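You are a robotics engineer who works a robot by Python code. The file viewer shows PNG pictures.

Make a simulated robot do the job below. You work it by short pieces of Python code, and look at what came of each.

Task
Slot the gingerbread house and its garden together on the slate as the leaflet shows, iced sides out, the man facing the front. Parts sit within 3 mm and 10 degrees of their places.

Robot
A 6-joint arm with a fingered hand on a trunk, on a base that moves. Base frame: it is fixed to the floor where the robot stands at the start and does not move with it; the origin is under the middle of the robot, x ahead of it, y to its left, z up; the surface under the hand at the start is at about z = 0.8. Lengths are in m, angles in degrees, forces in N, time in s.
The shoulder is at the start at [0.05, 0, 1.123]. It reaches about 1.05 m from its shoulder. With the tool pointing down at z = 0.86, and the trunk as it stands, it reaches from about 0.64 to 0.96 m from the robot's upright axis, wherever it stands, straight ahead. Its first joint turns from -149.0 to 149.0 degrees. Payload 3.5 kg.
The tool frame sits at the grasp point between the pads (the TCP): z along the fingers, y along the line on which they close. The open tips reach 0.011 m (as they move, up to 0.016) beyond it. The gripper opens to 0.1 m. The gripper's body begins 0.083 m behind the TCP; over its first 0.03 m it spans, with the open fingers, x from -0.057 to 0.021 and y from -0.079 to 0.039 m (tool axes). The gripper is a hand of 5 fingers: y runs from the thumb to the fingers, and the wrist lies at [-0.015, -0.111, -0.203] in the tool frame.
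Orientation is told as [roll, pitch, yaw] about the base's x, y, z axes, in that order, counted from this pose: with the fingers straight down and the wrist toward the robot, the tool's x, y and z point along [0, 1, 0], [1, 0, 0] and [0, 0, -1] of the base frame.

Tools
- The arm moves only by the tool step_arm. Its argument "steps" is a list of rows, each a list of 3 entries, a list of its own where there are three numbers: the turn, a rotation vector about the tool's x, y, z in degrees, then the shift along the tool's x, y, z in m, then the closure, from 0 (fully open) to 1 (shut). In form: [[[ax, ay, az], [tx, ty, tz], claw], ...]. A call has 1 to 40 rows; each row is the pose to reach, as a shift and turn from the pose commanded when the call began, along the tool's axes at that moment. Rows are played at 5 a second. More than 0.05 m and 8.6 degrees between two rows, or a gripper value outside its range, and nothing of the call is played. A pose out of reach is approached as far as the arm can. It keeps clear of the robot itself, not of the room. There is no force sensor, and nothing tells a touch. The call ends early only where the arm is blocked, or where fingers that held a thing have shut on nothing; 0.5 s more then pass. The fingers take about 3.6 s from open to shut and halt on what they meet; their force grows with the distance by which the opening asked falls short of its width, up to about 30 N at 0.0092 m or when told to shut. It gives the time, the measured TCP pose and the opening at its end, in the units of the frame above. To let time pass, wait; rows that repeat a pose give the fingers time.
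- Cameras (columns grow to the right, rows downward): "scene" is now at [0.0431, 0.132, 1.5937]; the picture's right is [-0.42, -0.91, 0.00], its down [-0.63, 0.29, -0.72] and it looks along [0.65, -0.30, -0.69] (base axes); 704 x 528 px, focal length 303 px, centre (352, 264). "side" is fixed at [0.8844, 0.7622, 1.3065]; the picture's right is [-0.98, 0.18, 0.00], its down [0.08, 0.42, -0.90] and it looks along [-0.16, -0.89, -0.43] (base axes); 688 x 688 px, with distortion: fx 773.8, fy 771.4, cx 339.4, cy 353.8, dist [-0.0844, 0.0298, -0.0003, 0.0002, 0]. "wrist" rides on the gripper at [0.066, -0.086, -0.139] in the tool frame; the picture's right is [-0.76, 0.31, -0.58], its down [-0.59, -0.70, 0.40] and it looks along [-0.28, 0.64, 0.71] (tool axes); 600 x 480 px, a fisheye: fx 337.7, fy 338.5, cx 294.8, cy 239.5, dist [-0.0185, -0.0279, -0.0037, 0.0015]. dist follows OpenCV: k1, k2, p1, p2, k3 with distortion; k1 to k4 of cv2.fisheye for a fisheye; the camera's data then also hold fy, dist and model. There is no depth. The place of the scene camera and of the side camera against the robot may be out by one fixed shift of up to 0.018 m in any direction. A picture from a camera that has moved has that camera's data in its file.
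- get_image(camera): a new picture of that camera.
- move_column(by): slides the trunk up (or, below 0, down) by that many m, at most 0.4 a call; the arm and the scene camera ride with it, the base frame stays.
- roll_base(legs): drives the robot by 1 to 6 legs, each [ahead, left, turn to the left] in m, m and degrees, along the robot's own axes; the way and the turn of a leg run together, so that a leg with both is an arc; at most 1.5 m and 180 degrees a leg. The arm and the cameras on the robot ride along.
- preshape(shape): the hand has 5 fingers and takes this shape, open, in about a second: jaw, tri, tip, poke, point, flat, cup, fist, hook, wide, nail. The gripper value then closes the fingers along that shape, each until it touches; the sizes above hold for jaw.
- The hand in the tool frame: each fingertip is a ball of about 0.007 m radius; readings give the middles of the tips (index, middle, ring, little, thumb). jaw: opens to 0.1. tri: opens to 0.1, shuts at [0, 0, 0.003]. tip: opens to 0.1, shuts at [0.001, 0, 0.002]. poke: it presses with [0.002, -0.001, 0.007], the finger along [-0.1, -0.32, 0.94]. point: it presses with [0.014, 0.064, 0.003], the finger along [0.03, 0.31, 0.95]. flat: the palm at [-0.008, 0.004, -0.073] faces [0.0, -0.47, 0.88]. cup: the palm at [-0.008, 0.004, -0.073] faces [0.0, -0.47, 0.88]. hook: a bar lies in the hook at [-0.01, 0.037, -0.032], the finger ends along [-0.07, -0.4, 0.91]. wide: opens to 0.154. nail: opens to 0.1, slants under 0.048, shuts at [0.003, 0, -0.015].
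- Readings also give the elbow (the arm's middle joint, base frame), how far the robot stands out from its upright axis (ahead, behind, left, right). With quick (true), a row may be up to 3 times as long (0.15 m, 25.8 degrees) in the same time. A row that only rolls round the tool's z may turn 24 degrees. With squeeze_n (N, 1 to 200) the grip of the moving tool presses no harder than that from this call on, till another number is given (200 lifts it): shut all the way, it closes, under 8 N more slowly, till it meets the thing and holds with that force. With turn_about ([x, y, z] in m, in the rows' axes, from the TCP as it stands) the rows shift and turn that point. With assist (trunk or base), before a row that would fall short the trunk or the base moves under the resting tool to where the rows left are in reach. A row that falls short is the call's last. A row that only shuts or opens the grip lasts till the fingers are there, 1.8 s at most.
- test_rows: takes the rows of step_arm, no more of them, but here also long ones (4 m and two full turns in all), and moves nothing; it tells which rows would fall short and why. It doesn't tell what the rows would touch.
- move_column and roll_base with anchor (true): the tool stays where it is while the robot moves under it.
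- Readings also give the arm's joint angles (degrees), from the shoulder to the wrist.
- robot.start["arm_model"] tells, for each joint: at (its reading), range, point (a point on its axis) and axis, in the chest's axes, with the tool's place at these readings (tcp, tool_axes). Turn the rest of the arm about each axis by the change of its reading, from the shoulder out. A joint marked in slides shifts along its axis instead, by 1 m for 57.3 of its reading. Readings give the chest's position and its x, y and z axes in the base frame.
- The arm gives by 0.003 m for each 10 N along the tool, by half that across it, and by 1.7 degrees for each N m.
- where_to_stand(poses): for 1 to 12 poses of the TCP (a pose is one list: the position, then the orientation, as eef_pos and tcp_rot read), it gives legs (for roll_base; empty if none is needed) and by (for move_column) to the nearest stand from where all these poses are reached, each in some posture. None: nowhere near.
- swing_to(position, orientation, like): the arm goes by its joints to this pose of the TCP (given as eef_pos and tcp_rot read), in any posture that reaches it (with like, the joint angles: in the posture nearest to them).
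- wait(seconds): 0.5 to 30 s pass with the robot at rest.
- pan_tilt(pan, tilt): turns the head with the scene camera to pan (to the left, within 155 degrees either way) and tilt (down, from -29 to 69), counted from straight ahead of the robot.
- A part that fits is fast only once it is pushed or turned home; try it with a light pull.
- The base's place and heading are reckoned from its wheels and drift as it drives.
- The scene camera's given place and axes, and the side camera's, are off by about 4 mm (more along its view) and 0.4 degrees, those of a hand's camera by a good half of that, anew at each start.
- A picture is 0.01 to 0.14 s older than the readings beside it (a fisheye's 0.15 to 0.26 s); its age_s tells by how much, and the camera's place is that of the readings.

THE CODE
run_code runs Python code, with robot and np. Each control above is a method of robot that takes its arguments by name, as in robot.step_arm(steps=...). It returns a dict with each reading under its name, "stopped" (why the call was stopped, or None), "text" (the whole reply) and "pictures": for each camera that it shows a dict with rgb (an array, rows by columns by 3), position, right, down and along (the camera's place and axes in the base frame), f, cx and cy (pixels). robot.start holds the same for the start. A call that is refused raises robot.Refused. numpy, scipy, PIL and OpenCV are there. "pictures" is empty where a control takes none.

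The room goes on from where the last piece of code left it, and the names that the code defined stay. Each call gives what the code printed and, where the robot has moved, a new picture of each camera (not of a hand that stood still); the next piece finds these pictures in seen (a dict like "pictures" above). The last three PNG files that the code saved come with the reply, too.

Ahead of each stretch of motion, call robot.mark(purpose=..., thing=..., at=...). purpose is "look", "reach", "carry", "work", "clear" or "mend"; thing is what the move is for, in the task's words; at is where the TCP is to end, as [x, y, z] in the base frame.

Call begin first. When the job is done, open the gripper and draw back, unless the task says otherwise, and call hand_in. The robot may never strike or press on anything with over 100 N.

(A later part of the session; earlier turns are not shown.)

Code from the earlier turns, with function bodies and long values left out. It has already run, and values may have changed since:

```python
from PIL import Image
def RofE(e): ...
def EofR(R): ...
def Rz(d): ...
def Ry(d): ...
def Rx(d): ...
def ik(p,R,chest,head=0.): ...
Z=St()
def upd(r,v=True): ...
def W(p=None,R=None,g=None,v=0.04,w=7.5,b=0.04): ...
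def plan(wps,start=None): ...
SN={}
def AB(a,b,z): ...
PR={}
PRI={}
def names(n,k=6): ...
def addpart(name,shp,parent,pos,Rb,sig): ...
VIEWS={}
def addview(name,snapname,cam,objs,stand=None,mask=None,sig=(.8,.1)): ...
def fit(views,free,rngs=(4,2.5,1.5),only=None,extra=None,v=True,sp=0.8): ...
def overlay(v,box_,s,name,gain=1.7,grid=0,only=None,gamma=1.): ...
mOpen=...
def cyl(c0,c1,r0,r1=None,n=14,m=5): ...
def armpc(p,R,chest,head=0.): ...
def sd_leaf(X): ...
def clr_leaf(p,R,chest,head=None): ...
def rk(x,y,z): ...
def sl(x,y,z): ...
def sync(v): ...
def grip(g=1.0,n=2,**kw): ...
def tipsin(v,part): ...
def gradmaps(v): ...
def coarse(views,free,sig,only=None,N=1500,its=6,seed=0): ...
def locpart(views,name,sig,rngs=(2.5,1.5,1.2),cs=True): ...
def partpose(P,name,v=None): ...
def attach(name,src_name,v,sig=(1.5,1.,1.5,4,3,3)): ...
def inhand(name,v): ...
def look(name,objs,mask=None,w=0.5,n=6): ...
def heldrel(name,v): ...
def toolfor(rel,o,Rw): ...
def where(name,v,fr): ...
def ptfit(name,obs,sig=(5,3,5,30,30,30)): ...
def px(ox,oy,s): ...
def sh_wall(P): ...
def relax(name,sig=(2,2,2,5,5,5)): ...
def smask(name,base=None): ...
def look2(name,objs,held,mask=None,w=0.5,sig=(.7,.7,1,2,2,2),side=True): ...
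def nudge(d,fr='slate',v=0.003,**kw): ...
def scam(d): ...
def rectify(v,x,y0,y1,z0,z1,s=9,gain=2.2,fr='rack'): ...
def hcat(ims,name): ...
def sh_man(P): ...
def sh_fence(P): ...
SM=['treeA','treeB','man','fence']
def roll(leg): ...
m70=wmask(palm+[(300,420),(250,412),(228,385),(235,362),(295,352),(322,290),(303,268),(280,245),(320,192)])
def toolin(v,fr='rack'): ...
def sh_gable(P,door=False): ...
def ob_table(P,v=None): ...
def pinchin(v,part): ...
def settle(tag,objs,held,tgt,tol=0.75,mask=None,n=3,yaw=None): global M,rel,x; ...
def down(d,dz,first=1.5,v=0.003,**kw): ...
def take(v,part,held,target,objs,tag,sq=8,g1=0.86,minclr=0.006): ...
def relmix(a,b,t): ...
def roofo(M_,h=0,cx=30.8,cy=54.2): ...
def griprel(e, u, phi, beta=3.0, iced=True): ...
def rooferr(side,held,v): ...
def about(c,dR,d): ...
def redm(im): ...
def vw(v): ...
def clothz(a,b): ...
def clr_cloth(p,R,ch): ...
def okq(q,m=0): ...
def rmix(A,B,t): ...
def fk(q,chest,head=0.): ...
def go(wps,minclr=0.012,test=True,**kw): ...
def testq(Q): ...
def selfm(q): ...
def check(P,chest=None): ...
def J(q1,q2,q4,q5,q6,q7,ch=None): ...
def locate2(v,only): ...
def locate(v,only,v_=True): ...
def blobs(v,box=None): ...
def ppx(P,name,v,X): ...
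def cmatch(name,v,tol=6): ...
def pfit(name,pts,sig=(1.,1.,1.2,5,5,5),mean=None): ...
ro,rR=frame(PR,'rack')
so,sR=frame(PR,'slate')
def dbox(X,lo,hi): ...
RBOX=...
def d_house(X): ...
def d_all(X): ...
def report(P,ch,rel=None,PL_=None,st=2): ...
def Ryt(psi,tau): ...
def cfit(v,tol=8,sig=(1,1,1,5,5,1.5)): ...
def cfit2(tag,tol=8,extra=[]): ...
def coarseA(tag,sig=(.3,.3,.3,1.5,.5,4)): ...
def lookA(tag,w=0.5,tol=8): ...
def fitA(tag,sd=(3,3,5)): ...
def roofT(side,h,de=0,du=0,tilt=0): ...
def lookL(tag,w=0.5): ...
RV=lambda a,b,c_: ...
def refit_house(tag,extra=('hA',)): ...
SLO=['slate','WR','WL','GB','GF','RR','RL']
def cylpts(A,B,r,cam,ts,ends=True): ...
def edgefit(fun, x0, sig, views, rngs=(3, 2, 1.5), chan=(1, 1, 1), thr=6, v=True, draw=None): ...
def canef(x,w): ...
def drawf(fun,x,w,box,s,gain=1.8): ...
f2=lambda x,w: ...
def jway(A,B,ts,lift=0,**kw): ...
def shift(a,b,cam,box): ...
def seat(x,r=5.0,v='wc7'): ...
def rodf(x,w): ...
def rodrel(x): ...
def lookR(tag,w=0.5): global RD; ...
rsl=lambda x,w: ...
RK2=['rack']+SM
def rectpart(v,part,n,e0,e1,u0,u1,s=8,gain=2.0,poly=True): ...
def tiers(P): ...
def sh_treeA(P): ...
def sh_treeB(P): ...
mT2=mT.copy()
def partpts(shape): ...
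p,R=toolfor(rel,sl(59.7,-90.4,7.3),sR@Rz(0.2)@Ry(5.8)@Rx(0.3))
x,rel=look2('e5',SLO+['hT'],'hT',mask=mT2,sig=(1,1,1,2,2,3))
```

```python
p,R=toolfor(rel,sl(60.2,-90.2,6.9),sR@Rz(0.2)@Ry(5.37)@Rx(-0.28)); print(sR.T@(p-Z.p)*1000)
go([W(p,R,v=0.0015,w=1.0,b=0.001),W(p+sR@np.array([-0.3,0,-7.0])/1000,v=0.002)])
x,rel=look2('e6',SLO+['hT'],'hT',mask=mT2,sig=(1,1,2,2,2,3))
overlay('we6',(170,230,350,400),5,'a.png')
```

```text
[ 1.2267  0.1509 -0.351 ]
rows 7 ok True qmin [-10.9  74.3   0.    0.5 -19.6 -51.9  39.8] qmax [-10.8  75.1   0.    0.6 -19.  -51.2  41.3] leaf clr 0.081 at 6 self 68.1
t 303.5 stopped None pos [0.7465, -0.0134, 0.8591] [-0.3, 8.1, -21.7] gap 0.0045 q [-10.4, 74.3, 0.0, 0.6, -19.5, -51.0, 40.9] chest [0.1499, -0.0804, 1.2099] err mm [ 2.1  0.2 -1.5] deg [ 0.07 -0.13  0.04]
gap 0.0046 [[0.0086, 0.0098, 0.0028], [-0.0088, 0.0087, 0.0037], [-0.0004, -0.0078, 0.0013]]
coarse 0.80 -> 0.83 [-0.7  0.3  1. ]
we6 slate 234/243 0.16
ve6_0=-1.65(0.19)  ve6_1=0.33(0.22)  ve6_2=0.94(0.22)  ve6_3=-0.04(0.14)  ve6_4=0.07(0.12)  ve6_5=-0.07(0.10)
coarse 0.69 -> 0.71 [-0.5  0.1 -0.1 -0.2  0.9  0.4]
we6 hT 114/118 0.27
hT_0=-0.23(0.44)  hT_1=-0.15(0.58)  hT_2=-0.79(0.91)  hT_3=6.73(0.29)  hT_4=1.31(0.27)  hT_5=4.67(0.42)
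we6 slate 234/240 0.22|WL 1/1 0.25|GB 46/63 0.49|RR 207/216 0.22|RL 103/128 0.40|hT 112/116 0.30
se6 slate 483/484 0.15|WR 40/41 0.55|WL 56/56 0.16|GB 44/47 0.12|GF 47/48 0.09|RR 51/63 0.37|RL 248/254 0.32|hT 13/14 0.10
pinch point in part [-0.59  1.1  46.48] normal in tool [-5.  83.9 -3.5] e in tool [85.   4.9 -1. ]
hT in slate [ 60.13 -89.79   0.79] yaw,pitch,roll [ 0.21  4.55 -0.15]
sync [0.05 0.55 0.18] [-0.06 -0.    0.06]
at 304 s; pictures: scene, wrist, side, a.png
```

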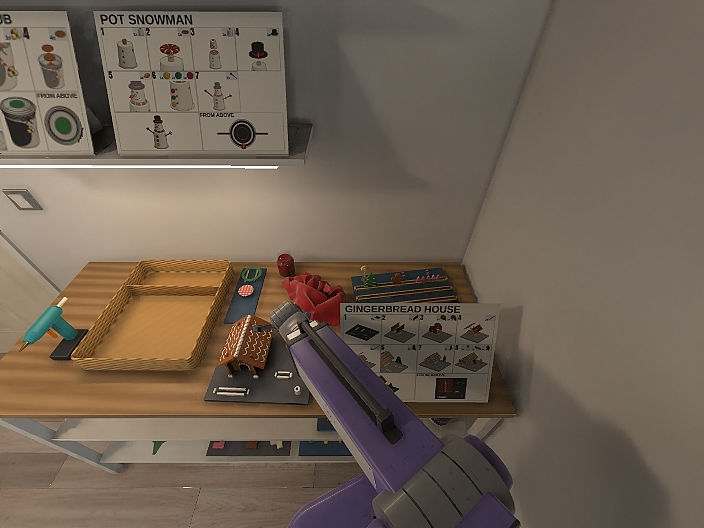

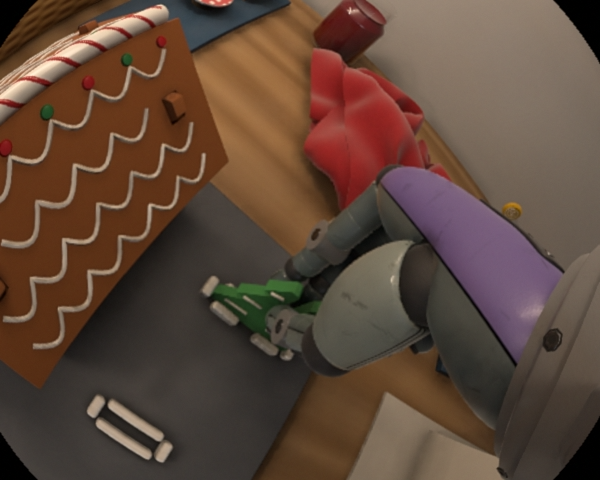

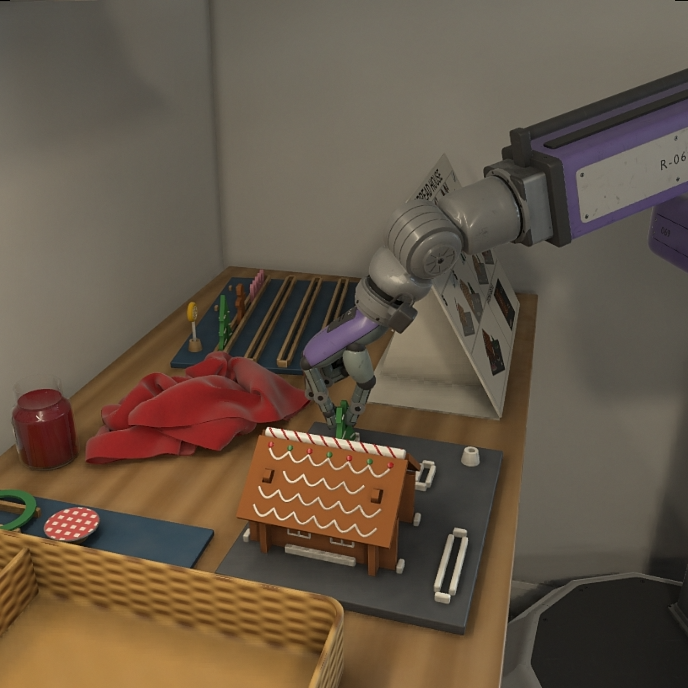

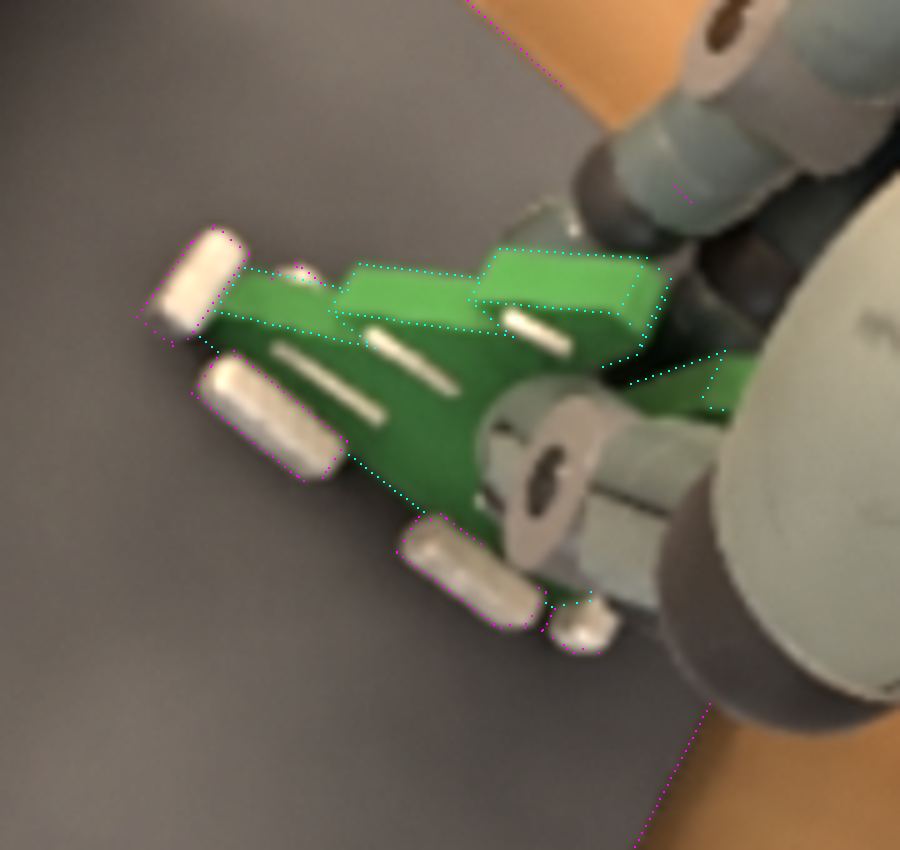

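```python
nudge([-2.8,0,-0.6],v=0.0015)
pc=Z.p+sR@np.array([12,-6,62])/1000
robot.mark(purpose='clear',thing='tree half with the top slot',at=pc.tolist())
grip(0.78,1)
go([W(Z.p+sR@np.array([1,0,32])/1000,g=0.72,v=0.015,b=0.01),W(pc,R=RofE([0,9,-21]),g=0.6,v=0.025)])
r=robot.preshape(shape='tip'); upd(r); Z.g=0.0; print(r['fingertips'],r['text'][:200])
addpart('TA','treeA','slate',(60,-90,0),np.eye(3),(1,1,.3,1,3,1.5)); SLO.append('TA')
look('e7',SLO,mOpen,w=0); locpart(['we7'],'TA',[.7,.7,0,0,2,.7]); addview('se7','e7','side',SLO,None,smask('e7')); fit(['we7','se7'],names('TA_'),rngs=(1.5,1.2),only=['TA']); where('TA','we7','slate')
overlay('we7',(120,180,380,420),4,'a.png')
```

```text
rows 4 ok True qmin [-11.2  74.2   0.    0.5 -19.8 -51.3  41.4] qmax [-11.   74.3   0.    0.6 -19.7 -51.2  41.7] leaf clr 0.082 at 0 self 68.7
t 304.9 stopped None pos [0.7429, -0.0148, 0.8601] [-0.3, 8.0, -21.7] gap 0.0047 q [-10.6, 74.2, 0.0, 0.5, -19.7, -50.9, 41.2] chest [0.15, -0.0804, 1.2099] err mm [ 1.  -3.1 -0. ] deg [ 0.09 -0.22 -0.03]
t 306.7 stopped None pos [0.7429, -0.0147, 0.8599] [-0.3, 8.1, -21.7] gap 0.0212 q [-10.6, 74.2, 0.0, 0.5, -19.6, -51.0, 41.2] chest [0.15, -0.0803, 1.2099] err mm [ 1.  -3.  -0.2] deg [ 0.12 -0.13 -0.03]
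[[0.009, 0.0176, 0.0041], [-0.0092, 0.0184, 0.0045], [-0.0241, -0.0157, -0.0404], [-0.0329, -0.0165, -0.0494], [0.0003, -0.0174, 0.0027]]
rows 7 ok True qmin [-11.2  74.5   0.    0.1 -19.7 -57.9  35.6] qmax [ -9.3  81.7   0.    0.5 -16.  -51.5  41.5] leaf clr 0.084 at 0 self 62.1
t 308.5 stopped None pos [0.7511, -0.0248, 0.9225] [-0.1, 9.2, -21.1] gap 0.0384 q [-8.6, 81.7, 0.0, 0.2, -15.7, -58.0, 35.2] chest [0.15, -0.0804, 1.2099] err mm [ 1.2 -2.3  0.4] deg [-0.02  0.22 -0.08]
t 309.4 stopped None pos [0.7513, -0.0247, 0.9225] [-0.1, 9.2, -21.1] gap 0.1002 q [-8.6, 81.7, 0.0, 0.2, -15.8, -57.9, 35.2] chest [0.15, -0.0804, 1.2099] err mm [ 1.4 -2.2  0.4] deg [-0.02  0.22 -0.08]
[[0.001, 0.0545, 0.0], [-0.0089, -0.0101, -0.03], [-0.0245, -0.0165, -0.0405], [-0.0329, -0.0165, -0.0494], [0.0006, -0.0571, 0.0029]] clock: 309.4
eef_pos: [0.7513, -0.0247, 0.9225]
tcp_rot: [-0.1, 9.2, -21.1]
finger_gap: 0.1002
shape: tip
fingertips: [[0.001, 0.0545, 0.0], [-0.0089, -0.0101, -0.03], [-0.0245, -0.0165, -0.0405], [-0
gap 0.1002 [[0.001, 0.0545, 0.0], [-0.0089, -0.0101, -0.03], [0.0006, -0.0571, 0.0029]]
coarse 0.74 -> 0.80 [ 0.2  1.3 -0.7]
we7 slate 221/227 0.20
ve7_0=-0.86(0.32)  ve7_1=1.37(0.34)  ve7_2=-0.57(0.31)  ve7_3=0.01(0.14)  ve7_4=0.07(0.13)  ve7_5=-0.08(0.09)
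coarse 0.63 -> 0.65 [-0.3  0.1  0.1  0.1]
we7 TA 109/124 0.26
TA_0=60.07(0.24)  TA_1=-90.04(0.32)  TA_2=0.00(0.29)  TA_3=0.20(0.33)  TA_4=-0.13(0.26)  TA_5=-0.39(0.42)
we7 TA 112/126 0.27
se7 TA 51/56 0.17
TA in slate [ 60.03 -90.06   0.02] yaw,pitch,roll [-0.44 -0.09  0.19]
at 309 s; pictures: scene, wrist, side, a.png
```

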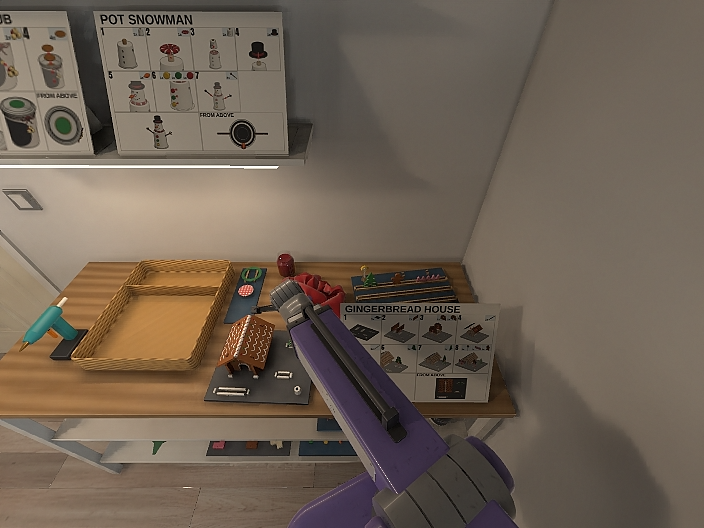

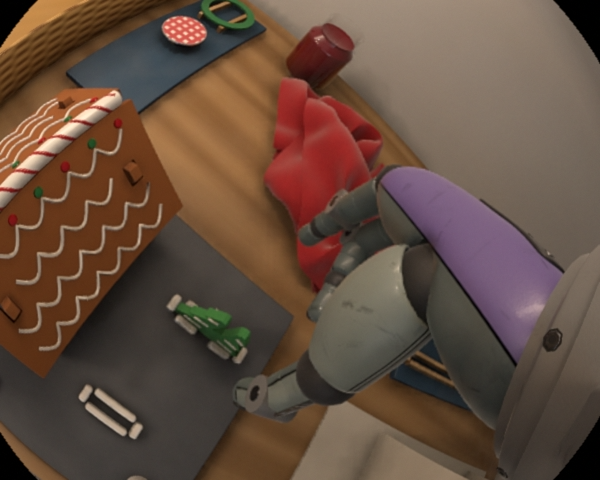

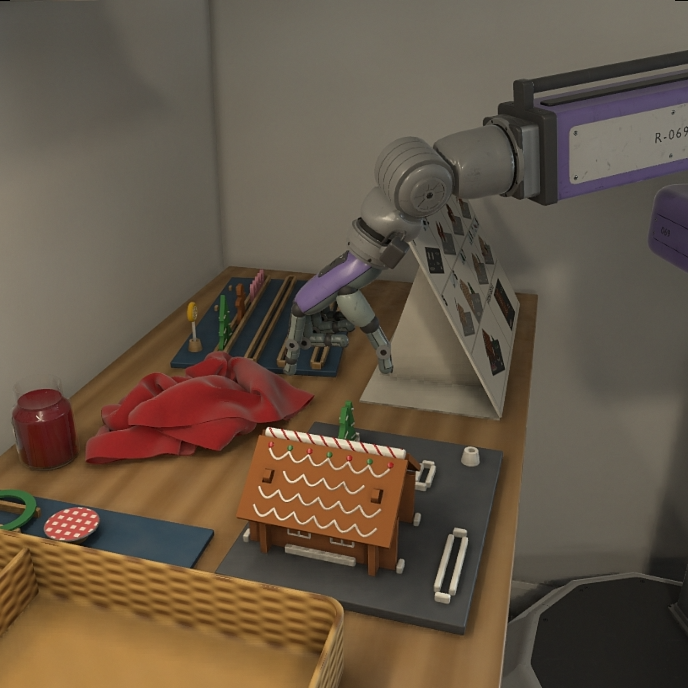

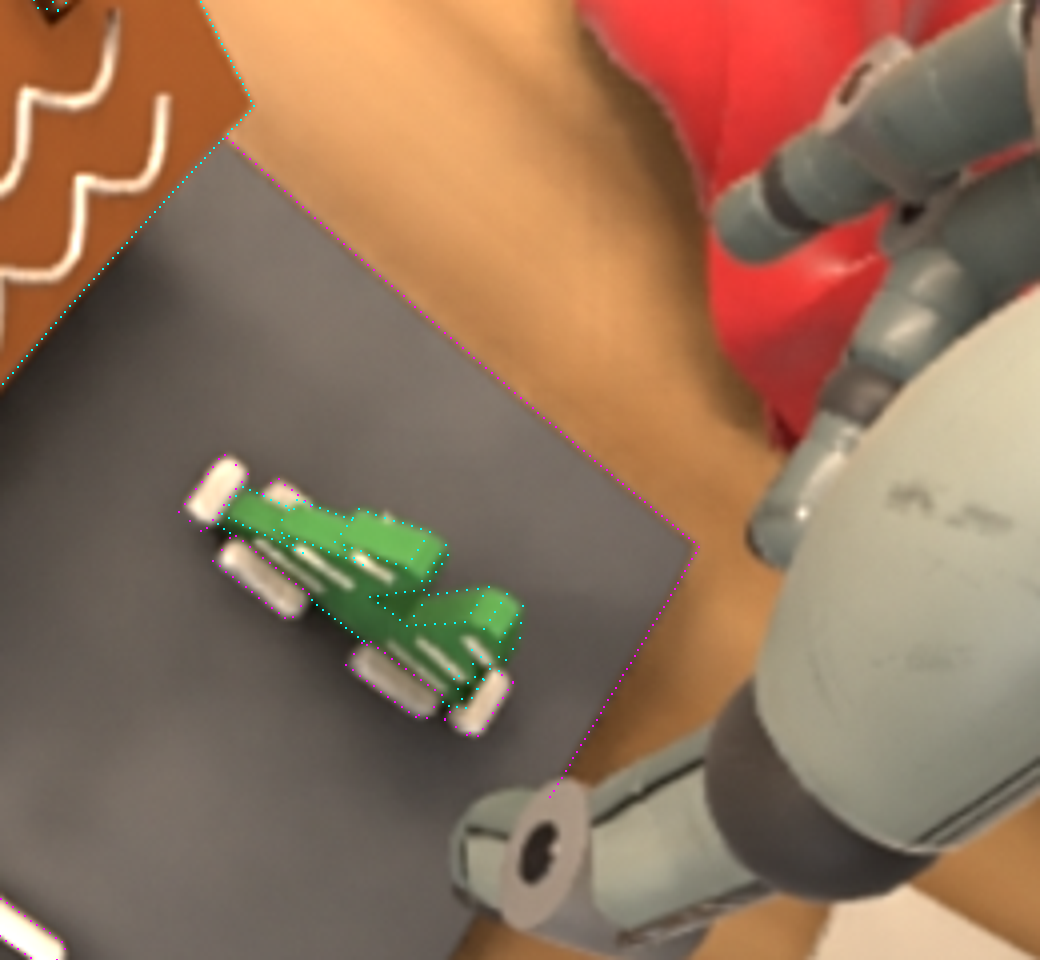

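```python
sync('we7')
oB,RB_=partpose(PR,'treeB','we7')
for beta in (0,2,4):
    relB=griprel(0,73,0,beta,iced=False)
    pG,RG=toolfor(relB,oB/1000,rR); print('pick',beta,np.round(EofR(RG),1),np.round(ik(pG,RG,Z.chest,Z.head),1),round(clr_leaf(pG,RG,Z.chest),3))
    for yw in (-90,90):
      for dz in (0,45):
        pT,RT=toolfor(relB,sl(60,-90,dz),sR@Rz(yw)); print('  place',yw,dz,np.round(EofR(RT),1),np.round(ik(pT,RT,Z.chest,Z.head),1),round(clr_leaf(pT,RT,Z.chest),3),round(selfm(ik(pT,RT,Z.chest,Z.head))))
```

```text
sync [ 0.73 -0.51 -0.24] [ 0.01  0.24 -0.13]
pick 0 [  0.    0.  -16.6] [ 23.3  78.6   0.    8.2   6.3 -42.  -10.3] 0.018
  place -90 0 [   0.     0.  -116.9] [ -17.3   78.7    0.     7.8  -26.7 -104.6  133. ] 0.125 15
  place -90 45 [   0.     0.  -116.9] [ -17.3   82.9    0.     7.4  -27.2 -108.3  131. ] 0.121 12
  place 90 0 [ 0.   0.  63.1] [  3.7  76.6   0.    2.3  37.5 -65.7 -79.8] -0.006 23
  place 90 45 [ 0.   0.  63.1] [  3.7  81.5   0.    1.8  36.3 -69.6 -76.6] 0.029 20
pick 2 [  0.    2.  -16.6] [ 23.2  79.1   0.    8.5   5.7 -44.4  -9.8] 0.022
  place -90 0 [   0.     2.  -116.9] [ -16.8   79.     0.     7.5  -25.4 -103.2  132.8] 0.121 17
  place -90 45 [   0.     2.  -116.9] [ -16.8   83.2    0.     7.1  -25.9 -107.   130.9] 0.117 13
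  place 90 0 [ 0.   2.  63.1] [  2.9  77.1   0.    2.4  35.1 -66.  -78. ] 0.009 23
  place 90 45 [ 0.   2.  63.1] [  2.9  82.    0.    1.9  34.  -70.  -75. ] 0.035 20
pick 4 [  0.    4.  -16.6] [ 23.1  79.5   0.    8.9   5.1 -46.8  -9.3] 0.025
  place -90 0 [   0.     4.  -116.9] [ -16.3   79.2    0.     7.2  -24.1 -101.9  132.5] 0.117 18
  place -90 45 [   0.     4.  -116.9] [ -16.3   83.4    0.     6.8  -24.6 -105.7  130.7] 0.113 14
  place 90 0 [-0.   4.  63.1] [  2.2  77.5   0.    2.5  32.8 -66.4 -76.2] 0.013 23
  place 90 45 [-0.   4.  63.1] [  2.2  82.4   0.    2.1  31.8 -70.5 -73.4] 0.041 20
at 309 s; pictures: none, as the robot has not moved
```

```python
relB=griprel(0,81,0,1,iced=False); pG,RG=toolfor(relB,oB/1000,rR)
wps=[W(AB(0.79,0.21,0.955),R=rmix(Z.R,RG,0.5),g=0.3,b=0.08),W(pG+[0,0,0.045],RG,g=0.66,b=0.03),W(pG,g=0.72,v=0.012)]
P=plan(wps); check(P); report(P,Z.chest)
robot.mark(purpose='reach',thing='tree half with the bottom slot',at=(pG-[0,0,0.008]).tolist())
go(wps)
look('e8',RK2,m70); locpart(['we8'],'treeB',[.4,.5,0,0,0,0]); tipsin('we8','treeB'); print(pinchin('we8','treeB')[0])
overlay('we8',(150,150,400,400),4,'a.png')
```

```text
rows 18 ok True qmin [ -8.7  79.6   0.    0.3 -15.8 -58.   -9.9] qmax [ 23.2  84.7   0.    8.3   5.9 -44.   34.9] leaf clr 0.026 at 17 self 62.0
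[0.694 0.293 0.923] [ -9.  82.   0.   0. -16. -58.  35.] part  hand ('leaf', 86)
[0.721 0.269 0.932] [ -5.  83.   0.   1. -14. -57.  30.] part  hand ('leaf', 65)
[0.758 0.237 0.944] [  0.  84.   0.   1. -11. -55.  23.] part  hand ('leaf', 54)
[0.797 0.201 0.95 ] [  6.  85.   0.   2.  -8. -54.  16.] part  hand ('leaf', 64)
[0.838 0.158 0.949] [ 12.  85.   0.   4.  -4. -52.   8.] part  hand ('leaf', 65)
[0.881 0.111 0.944] [ 17.  84.   0.   5.   0. -50.  -0.] part  hand ('leaf', 61)
[0.921 0.068 0.938] [ 22.  84.   0.   7.   4. -48.  -7.] part  hand ('treeB', 33)
[0.933 0.055 0.913] [ 23.  81.   0.   8.   6. -46. -10.] part  hand ('treeB', 8)
[0.933 0.055 0.895] [ 23.  80.   0.   8.   6. -44. -10.] part  hand ('treeB', 0)
[0.933 0.055 0.893] [ 23.  80.   0.   8.   6. -44. -10.] part  hand ('treeB', 0)
rows 18 ok True qmin [ -8.7  79.6   0.    0.3 -15.8 -58.   -9.9] qmax [ 23.2  84.7   0.    8.3   5.9 -44.   34.9] leaf clr 0.026 at 17 self 62.0
t 313.6 stopped None pos [0.8695, -0.3477, 0.8931] [0.1, 0.8, -16.7] gap 0.0269 q [23.7, 79.7, 0.0, 8.3, 6.4, -43.7, -10.4] chest [0.1498, -0.0816, 1.2107] err mm [ 0.7 -2.9  0.5] deg [ 0.04 -0.22 -0.06]
gap 0.0281 [[-0.0003, 0.0206, 0.0041], [-0.0094, -0.0112, -0.0328], [-0.0004, -0.0221, 0.0027]]
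coarse 0.73 -> 0.77 [ 0.5  1.4 -0.6]
we8 rack 611/640 0.18
ve8_0=-0.50(0.18)  ve8_1=1.65(0.12)  ve8_2=-0.61(0.28)  ve8_3=-0.05(0.07)  ve8_4=-0.03(0.11)  ve8_5=-0.07(0.03)
coarse 0.61 -> 0.62 [ 0.3 -0.2]
we8 treeB 138/153 0.29
treeB_0=55.62(0.28)  treeB_1=124.52(0.14)  treeB_2=0.00(0.05)  treeB_3=0.00(0.05)  treeB_4=0.05(0.23)  treeB_5=-0.06(0.40)
tips in part frame (idx,mid,thumb) [[19.4, -0.5, 80.1], [-11.9, -9.6, 117.4], [-23.2, -0.6, 82.0]]
[-1.1429 -0.2244 81.1332]
at 314 s; pictures: scene, wrist, side, a.png
```

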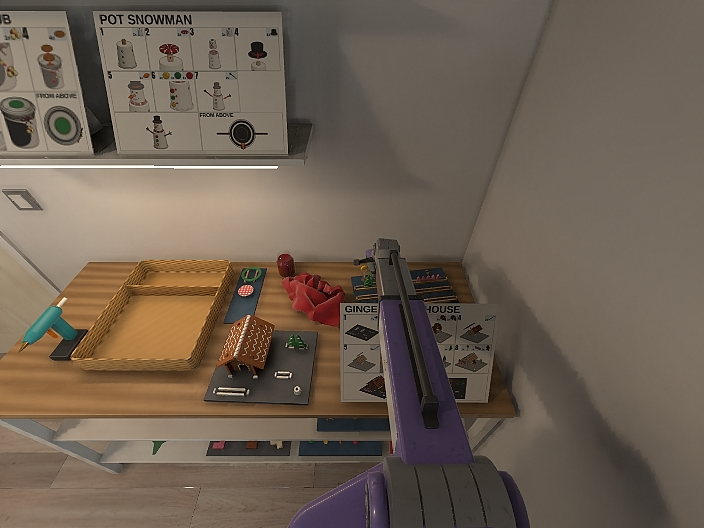

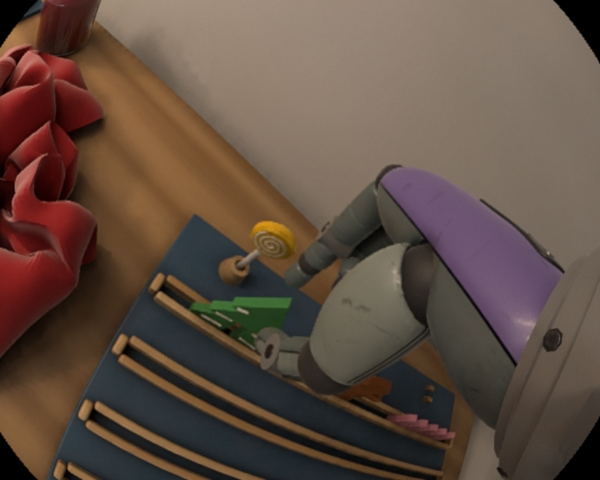

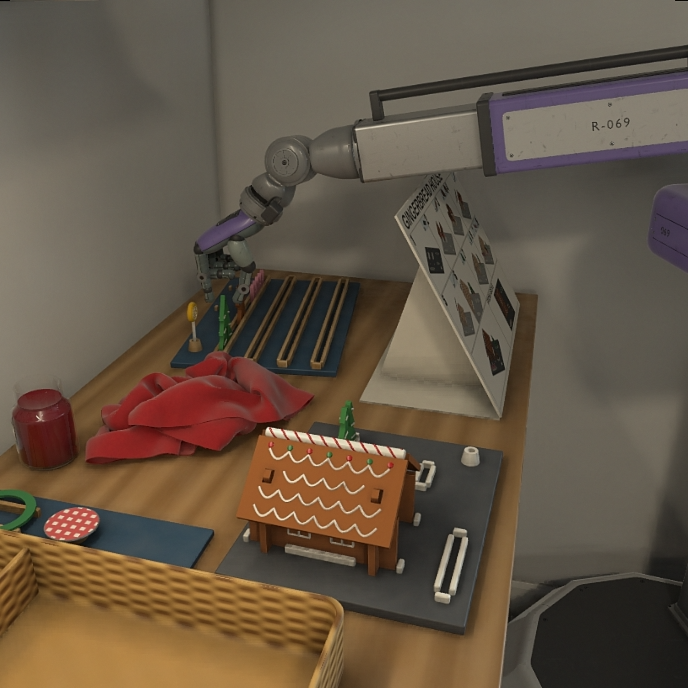

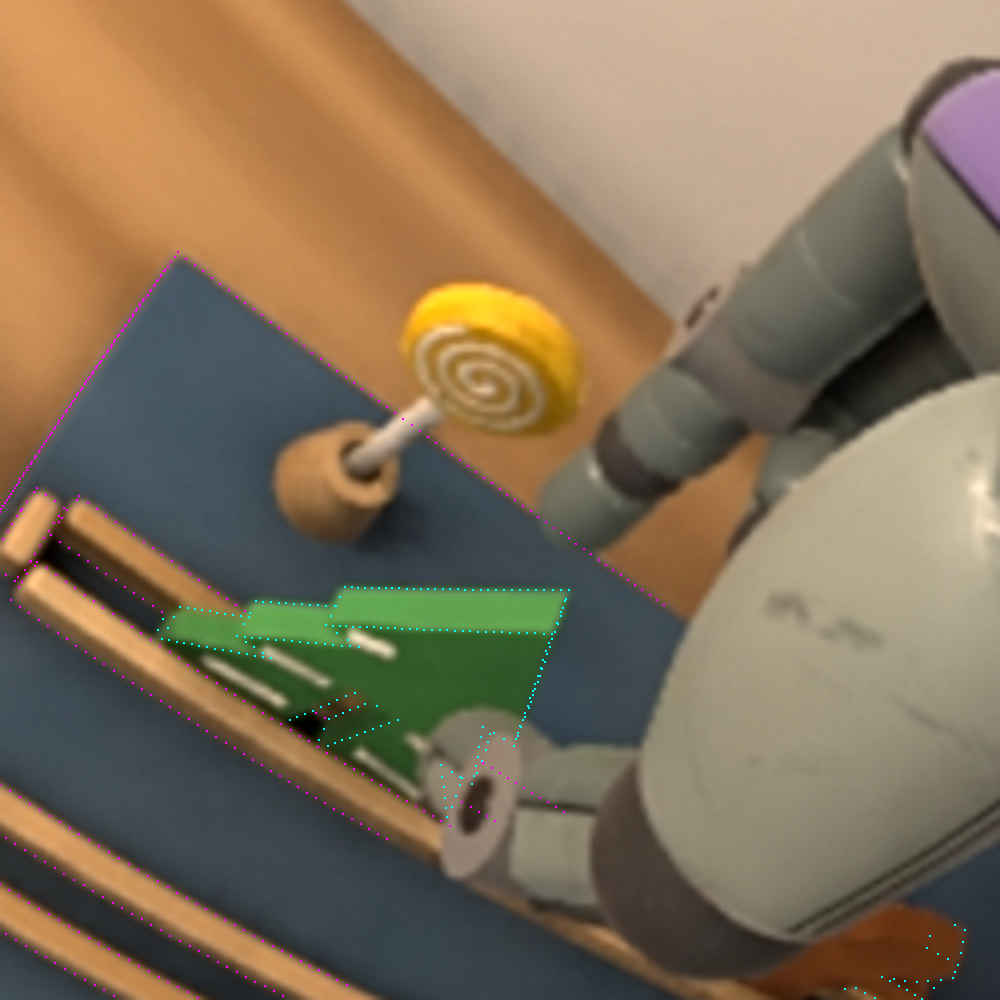

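```python
sync('we8'); c,Rw=pinchin('we8','treeB')
go([W(Z.p+Rw@(np.array([0.0,0.2,73])-c)/1000,g=0.86,v=0.003)],minclr=0.006)
grip(1.0,2,squeeze_n=8)
look('e9',RK2,mT2,w=0); relax('treeB',[1,1.5,.5,1,3,1]); locpart(['we9'],'treeB',[.7,.7,0,0,1.5,.5]); tipsin('we9','treeB'); where('treeB','we9','rack')
overlay('we9',(170,230,350,400),5,'a.png')
```

```text
sync [-0.57 -0.77  0.43] [-0.07 -0.27 -0.06]
rows 5 ok True qmin [ 23.2  78.8   0.    8.2   5.9 -43.5  -9.9] qmax [ 23.2  79.4   0.    8.3   6.  -42.9  -9.9] leaf clr 0.02 at 4 self 76.5
t 315.9 stopped None pos [0.8694, -0.3478, 0.8856] [0.1, 0.8, -16.7] gap 0.0203 q [23.7, 78.9, 0.0, 8.4, 6.4, -43.0, -10.5] chest [0.1498, -0.0816, 1.2107] err mm [-0.1 -2.3  0.7] deg [ 0.11  0.05 -0.  ]
t 317.3 stopped None pos [0.8704, -0.3478, 0.8861] [0.1, 0.8, -16.7] gap 0.0028 q [23.7, 79.0, 0.0, 8.4, 6.4, -43.0, -10.5] chest [0.1496, -0.0815, 1.2107] err mm [ 0.9 -2.3  1.2] deg [ 0.11  0.05 -0.  ]
[[0.0006, 0.0102, 0.002], [-0.0079, -0.0139, -0.0405], [-0.0227, -0.0196, -0.0525], [-0.0317, -0.0178, -0.0601], [0.0013, -0.0077, 0.0018]]
gap 0.0028 [[0.0006, 0.0102, 0.002], [-0.0079, -0.0139, -0.0405], [0.0013, -0.0077, 0.0018]]
coarse 0.68 -> 0.76 [-0.2  2.3 -0.4]
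we9 rack 633/669 0.17
ve9_0=-1.00(0.16)  ve9_1=2.23(0.11)  ve9_2=-1.05(0.28)  ve9_3=-0.05(0.07)  ve9_4=-0.02(0.11)  ve9_5=-0.09(0.03)
coarse 0.53 -> 0.66 [-0.2  0.6  1.5  0. ]
we9 treeB 119/124 0.28
treeB_0=55.03(0.37)  treeB_1=125.11(0.30)  treeB_2=-0.14(0.47)  treeB_3=-0.26(0.38)  treeB_4=1.99(0.34)  treeB_5=0.11(0.52)
tips in part frame (idx,mid,thumb) [[8.0, -0.2, 74.9], [-17.1, -8.9, 116.8], [-9.9, 0.5, 74.7]]
treeB in rack [ 55.03 125.11  -0.14] yaw,pitch,roll [ 0.11  1.99 -0.25]
at 317 s; pictures: scene, wrist, side, a.png
```

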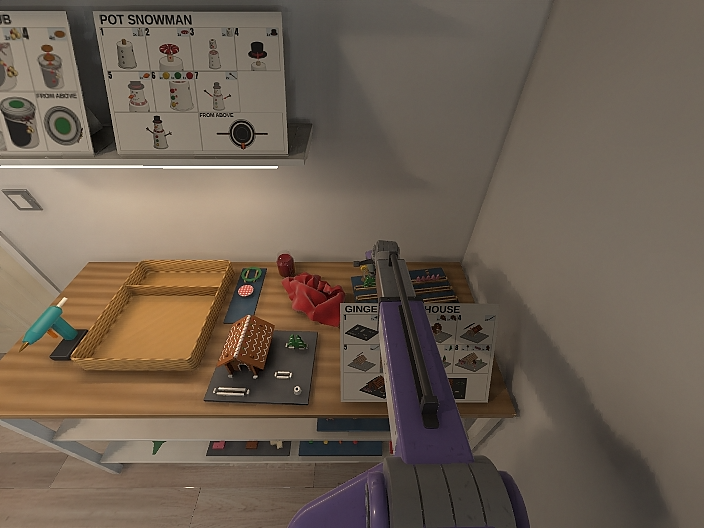

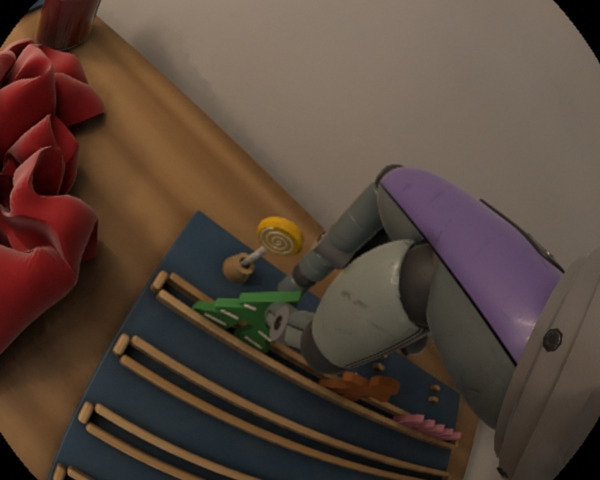

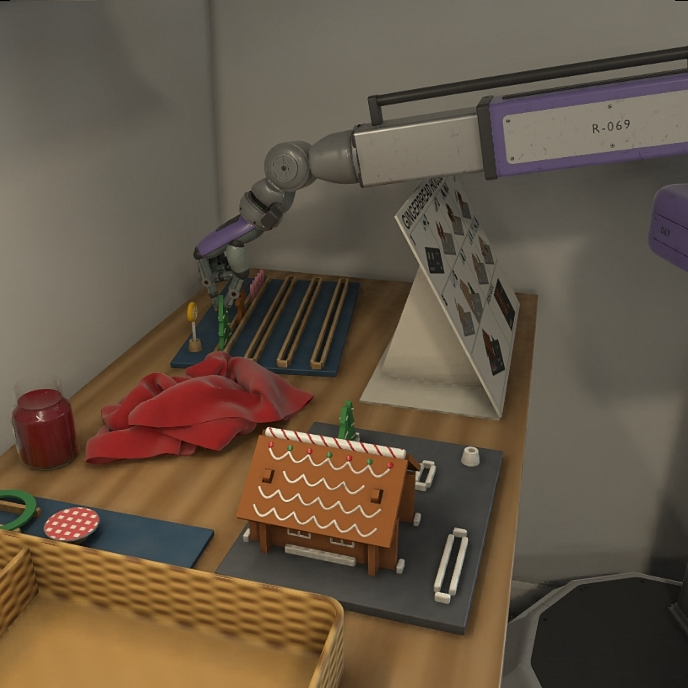

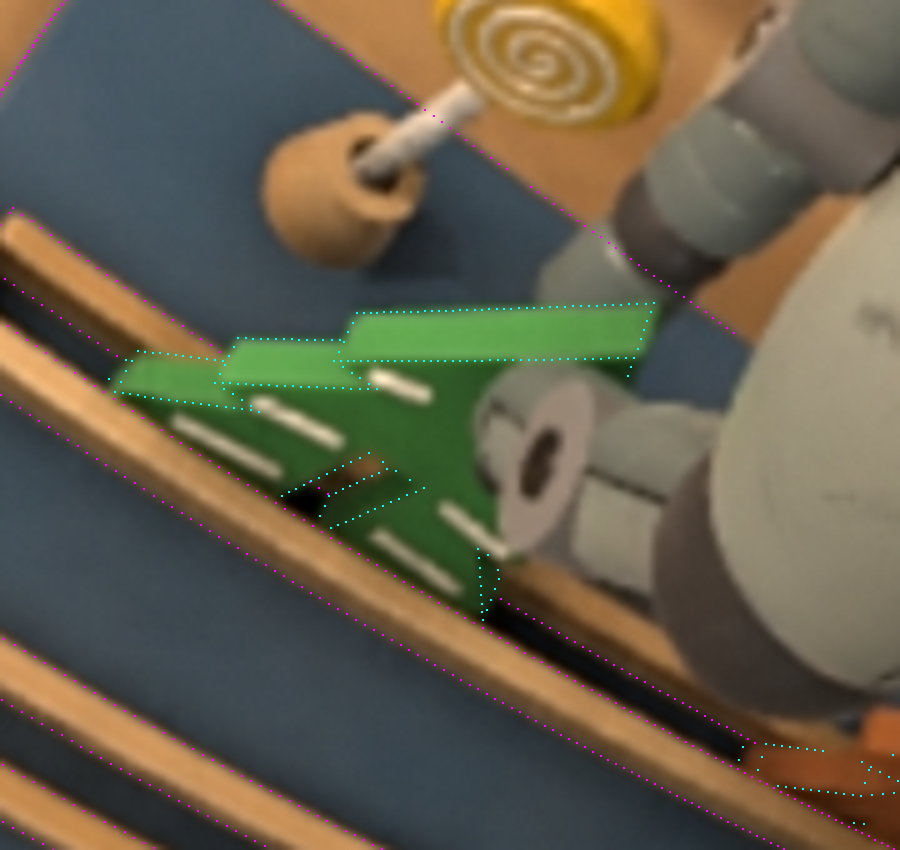

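```python
attach('hU','treeB','we9'); inhand('hU','we9'); sync('we9')
SM.remove('treeB'); RK2=['rack']+SM; RBOX.pop('treeB')
robot.mark(purpose='carry',thing='tree half with the bottom slot',at=(sl(60,-90,77)).tolist())
go([W(Z.p+[0,0,0.013],v=0.005,b=0.005),W(Z.p+rR@np.array([-4,2,45])/1000,v=0.015)],minclr=0.006)
x,rel=look2('f1',RK2+['hU'],'hU',mask=mT2,side=True,sig=(1,1,1,3,3,3))
overlay('wf1',(170,230,350,400),5,'a.png')
```

```text
pinch point in part [-2.21 -0.79 73.63] normal in tool [ 0.2 88.7  1.2] e in tool [89.7 -0.2  0.3]
sync [-0.31  0.02  0.23] [ 0.01  0.02 -0.  ]
rows 7 ok True qmin [ 23.   78.9   0.    7.7   5.5 -46.9  -9.9] qmax [ 23.2  82.8   0.    8.3   6.  -43.   -9.1] leaf clr 0.021 at 0 self 73.1
t 319.0 stopped None pos [0.8669, -0.3447, 0.9307] [0.1, 0.8, -16.7] gap 0.0026 q [23.6, 83.0, 0.0, 7.7, 5.9, -47.0, -9.7] chest [0.1498, -0.0816, 1.2107] err mm [ 1.  -2.3  0.6] deg [0.1  0.03 0.  ]
gap 0.0026 [[0.0012, 0.0107, 0.0022], [-0.008, -0.0151, -0.047], [0.0008, -0.0066, 0.0014]]
coarse 0.73 -> 0.79 [-0.6  1.6 -0.6]
wf1 rack 711/756 0.17
vf1_0=-1.54(0.26)  vf1_1=1.57(0.17)  vf1_2=-0.67(0.31)  vf1_3=-0.07(0.07)  vf1_4=-0.03(0.12)  vf1_5=-0.10(0.03)
coarse 0.55 -> 0.65 [-0.4  0.5 -0.3 -2.4  1.1 -0.6]
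wf1 hU 134/148 0.22
hU_0=-0.65(0.52)  hU_1=0.76(0.73)  hU_2=0.53(1.14)  hU_3=-2.72(0.27)  hU_4=0.92(0.33)  hU_5=-0.36(0.35)
wf1 rack 710/757 0.18|man 69/77 0.33|fence 69/74 0.25|hU 134/147 0.24
sf1 rack 557/620 0.32|man 29/36 0.53|fence 45/47 0.43|hU 54/58 0.31
pinch point in part [-3.34  0.18 74.72] normal in tool [ 0.6 88.5 -1.4] e in tool [89.  -0.6 -0.8]
hU in rack [ 55.53 126.91  43.39] yaw,pitch,roll [ 0.55 -0.59  0.78]
sync [-0.11 -0.61 -0.46] [-0.04  0.04 -0.01]
at 320 s; pictures: scene, wrist, side, a.png
```

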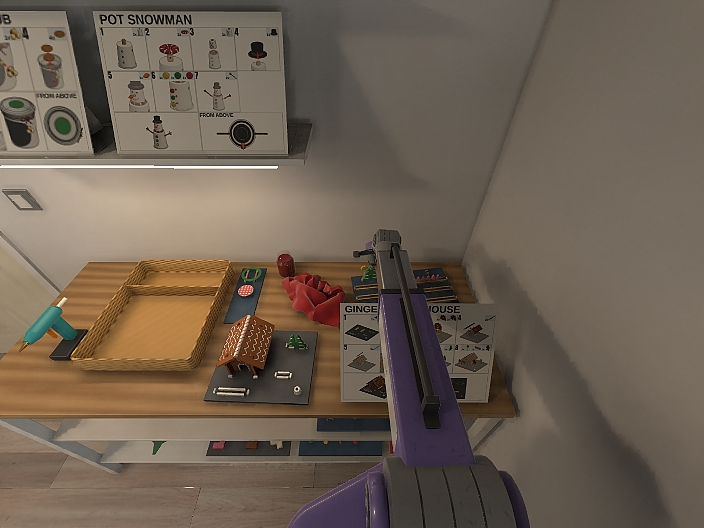

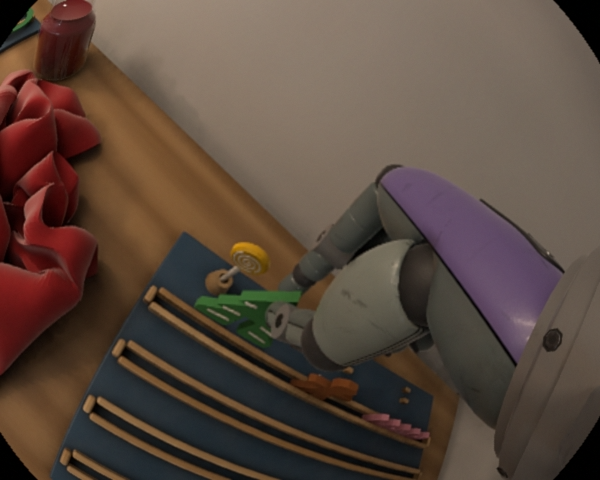

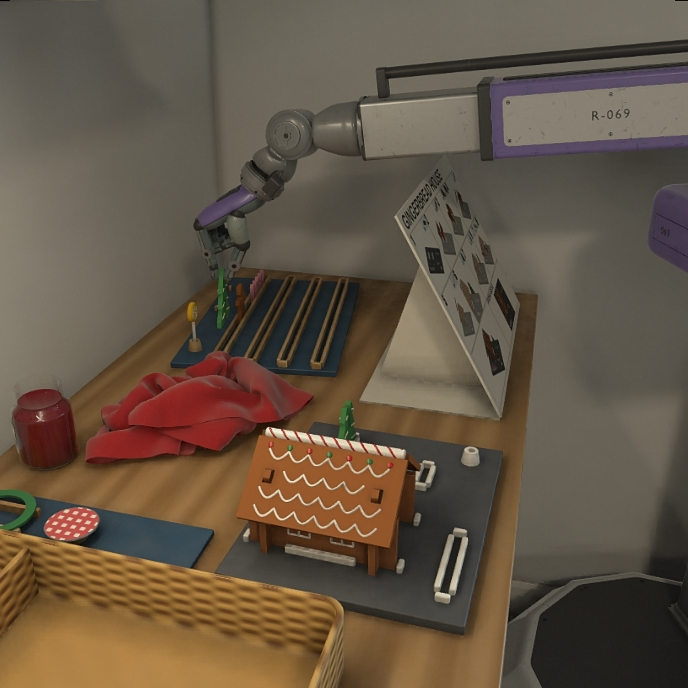

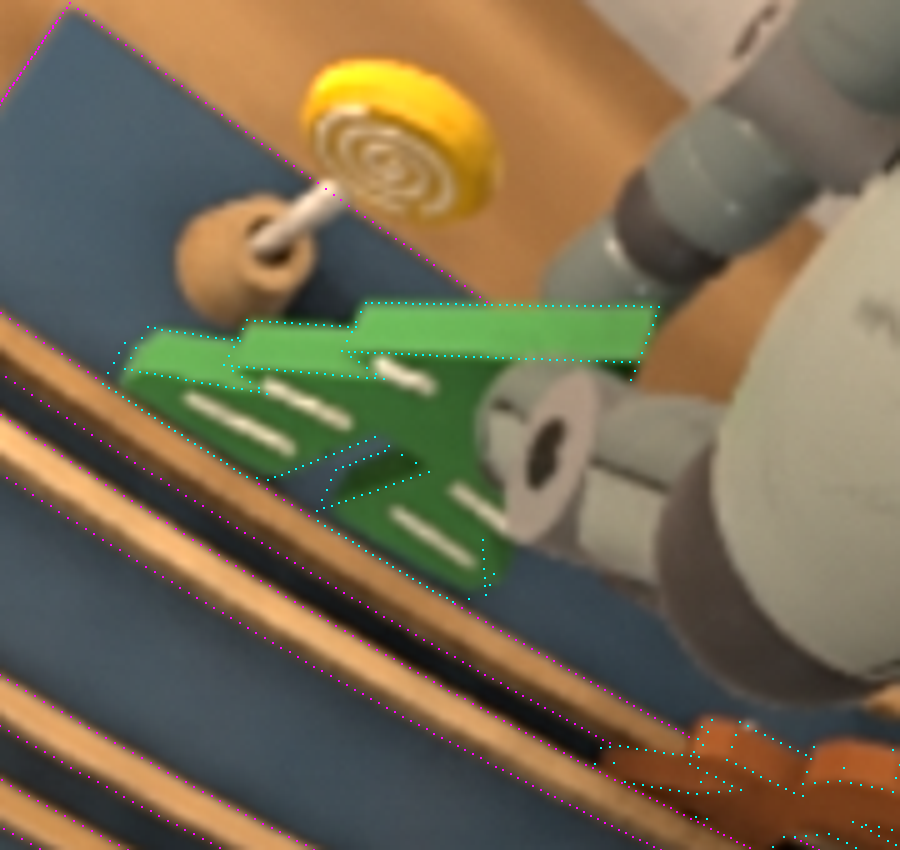

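```python
def cview(name,tag,cam,objs,mask,f):
    d=SN[tag][cam]; old=d['rgb']; g=f(np.asarray(old,np.float32)); d['rgb']=np.clip(np.dstack([g]*3),0,255).astype(np.asarray(old).dtype)
    keep={n:(PR[n],PRI[n]) for n in names('v'+tag+'_') if n in PR}
    try: addview(name,tag,cam,objs,None,mask)
    finally: d['rgb']=old
    for n,(a,b) in keep.items(): PR[n]=a; PRI[n]=b
GRN=lambda a: 20+2*np.maximum(a[...,1]-0.5*(a[...,0]+a[...,2]),0)
print(VIEWS['wf1'].keys())
cview('wf1g','f1','wrist',['hU'],mT2,GRN); cview('sf1g','f1','side',['hU'],smask('f1'),GRN)
relax('hU',(1.5,1.5,1.,4,4,4)); locpart(['wf1g'],'hU',(1,1,.5,3,3,3)); fit(['wf1g','sf1g'],names('hU_'),rngs=(2,1.5,1.2),only=['hU']); inhand('hU','wf1'); tipsin('wf1','hU'); where('hU','wf1','rack')
overlay('wf1g',(180,270,320,370),6,'t1.png',gain=1.2); overlay('wf1',(180,270,320,370),6,'t2.png'); hcat([Image.open('t1.png'),Image.open('t2.png')],'a.png')
overlay('sf1',(185,255,265,345),8,'b.png')
```

```text
dict_keys(['c', 'type', 'objs', 'stand', 'mask', 'snap', 'tp', 'tR', 'im', 'G'])
coarse 0.70 -> 0.74 [-0.5  0.5 -0.  -0.8 -0.9 -0.8]
wf1g hU 142/145 0.25
hU_0=-0.95(0.40)  hU_1=1.33(0.50)  hU_2=1.13(0.76)  hU_3=-3.80(0.22)  hU_4=-0.01(0.29)  hU_5=-1.68(0.34)
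wf1g hU 143/145 0.27
sf1g hU 51/57 0.21
pinch point in part [-3.41  0.3  74.4 ] normal in tool [ 2.3 86.6 -2.5] e in tool [87.7 -2.3  0. ]
tips in part frame (idx,mid,thumb) [[7.4, 1.1, 74.7], [-16.7, -7.1, 125.0], [-9.9, 1.4, 76.3]]
hU in rack [ 57.05 125.92  43.8 ] yaw,pitch,roll [ 2.22 -1.69 -0.03]
at 320 s; pictures: t2.png, a.png, b.png
```

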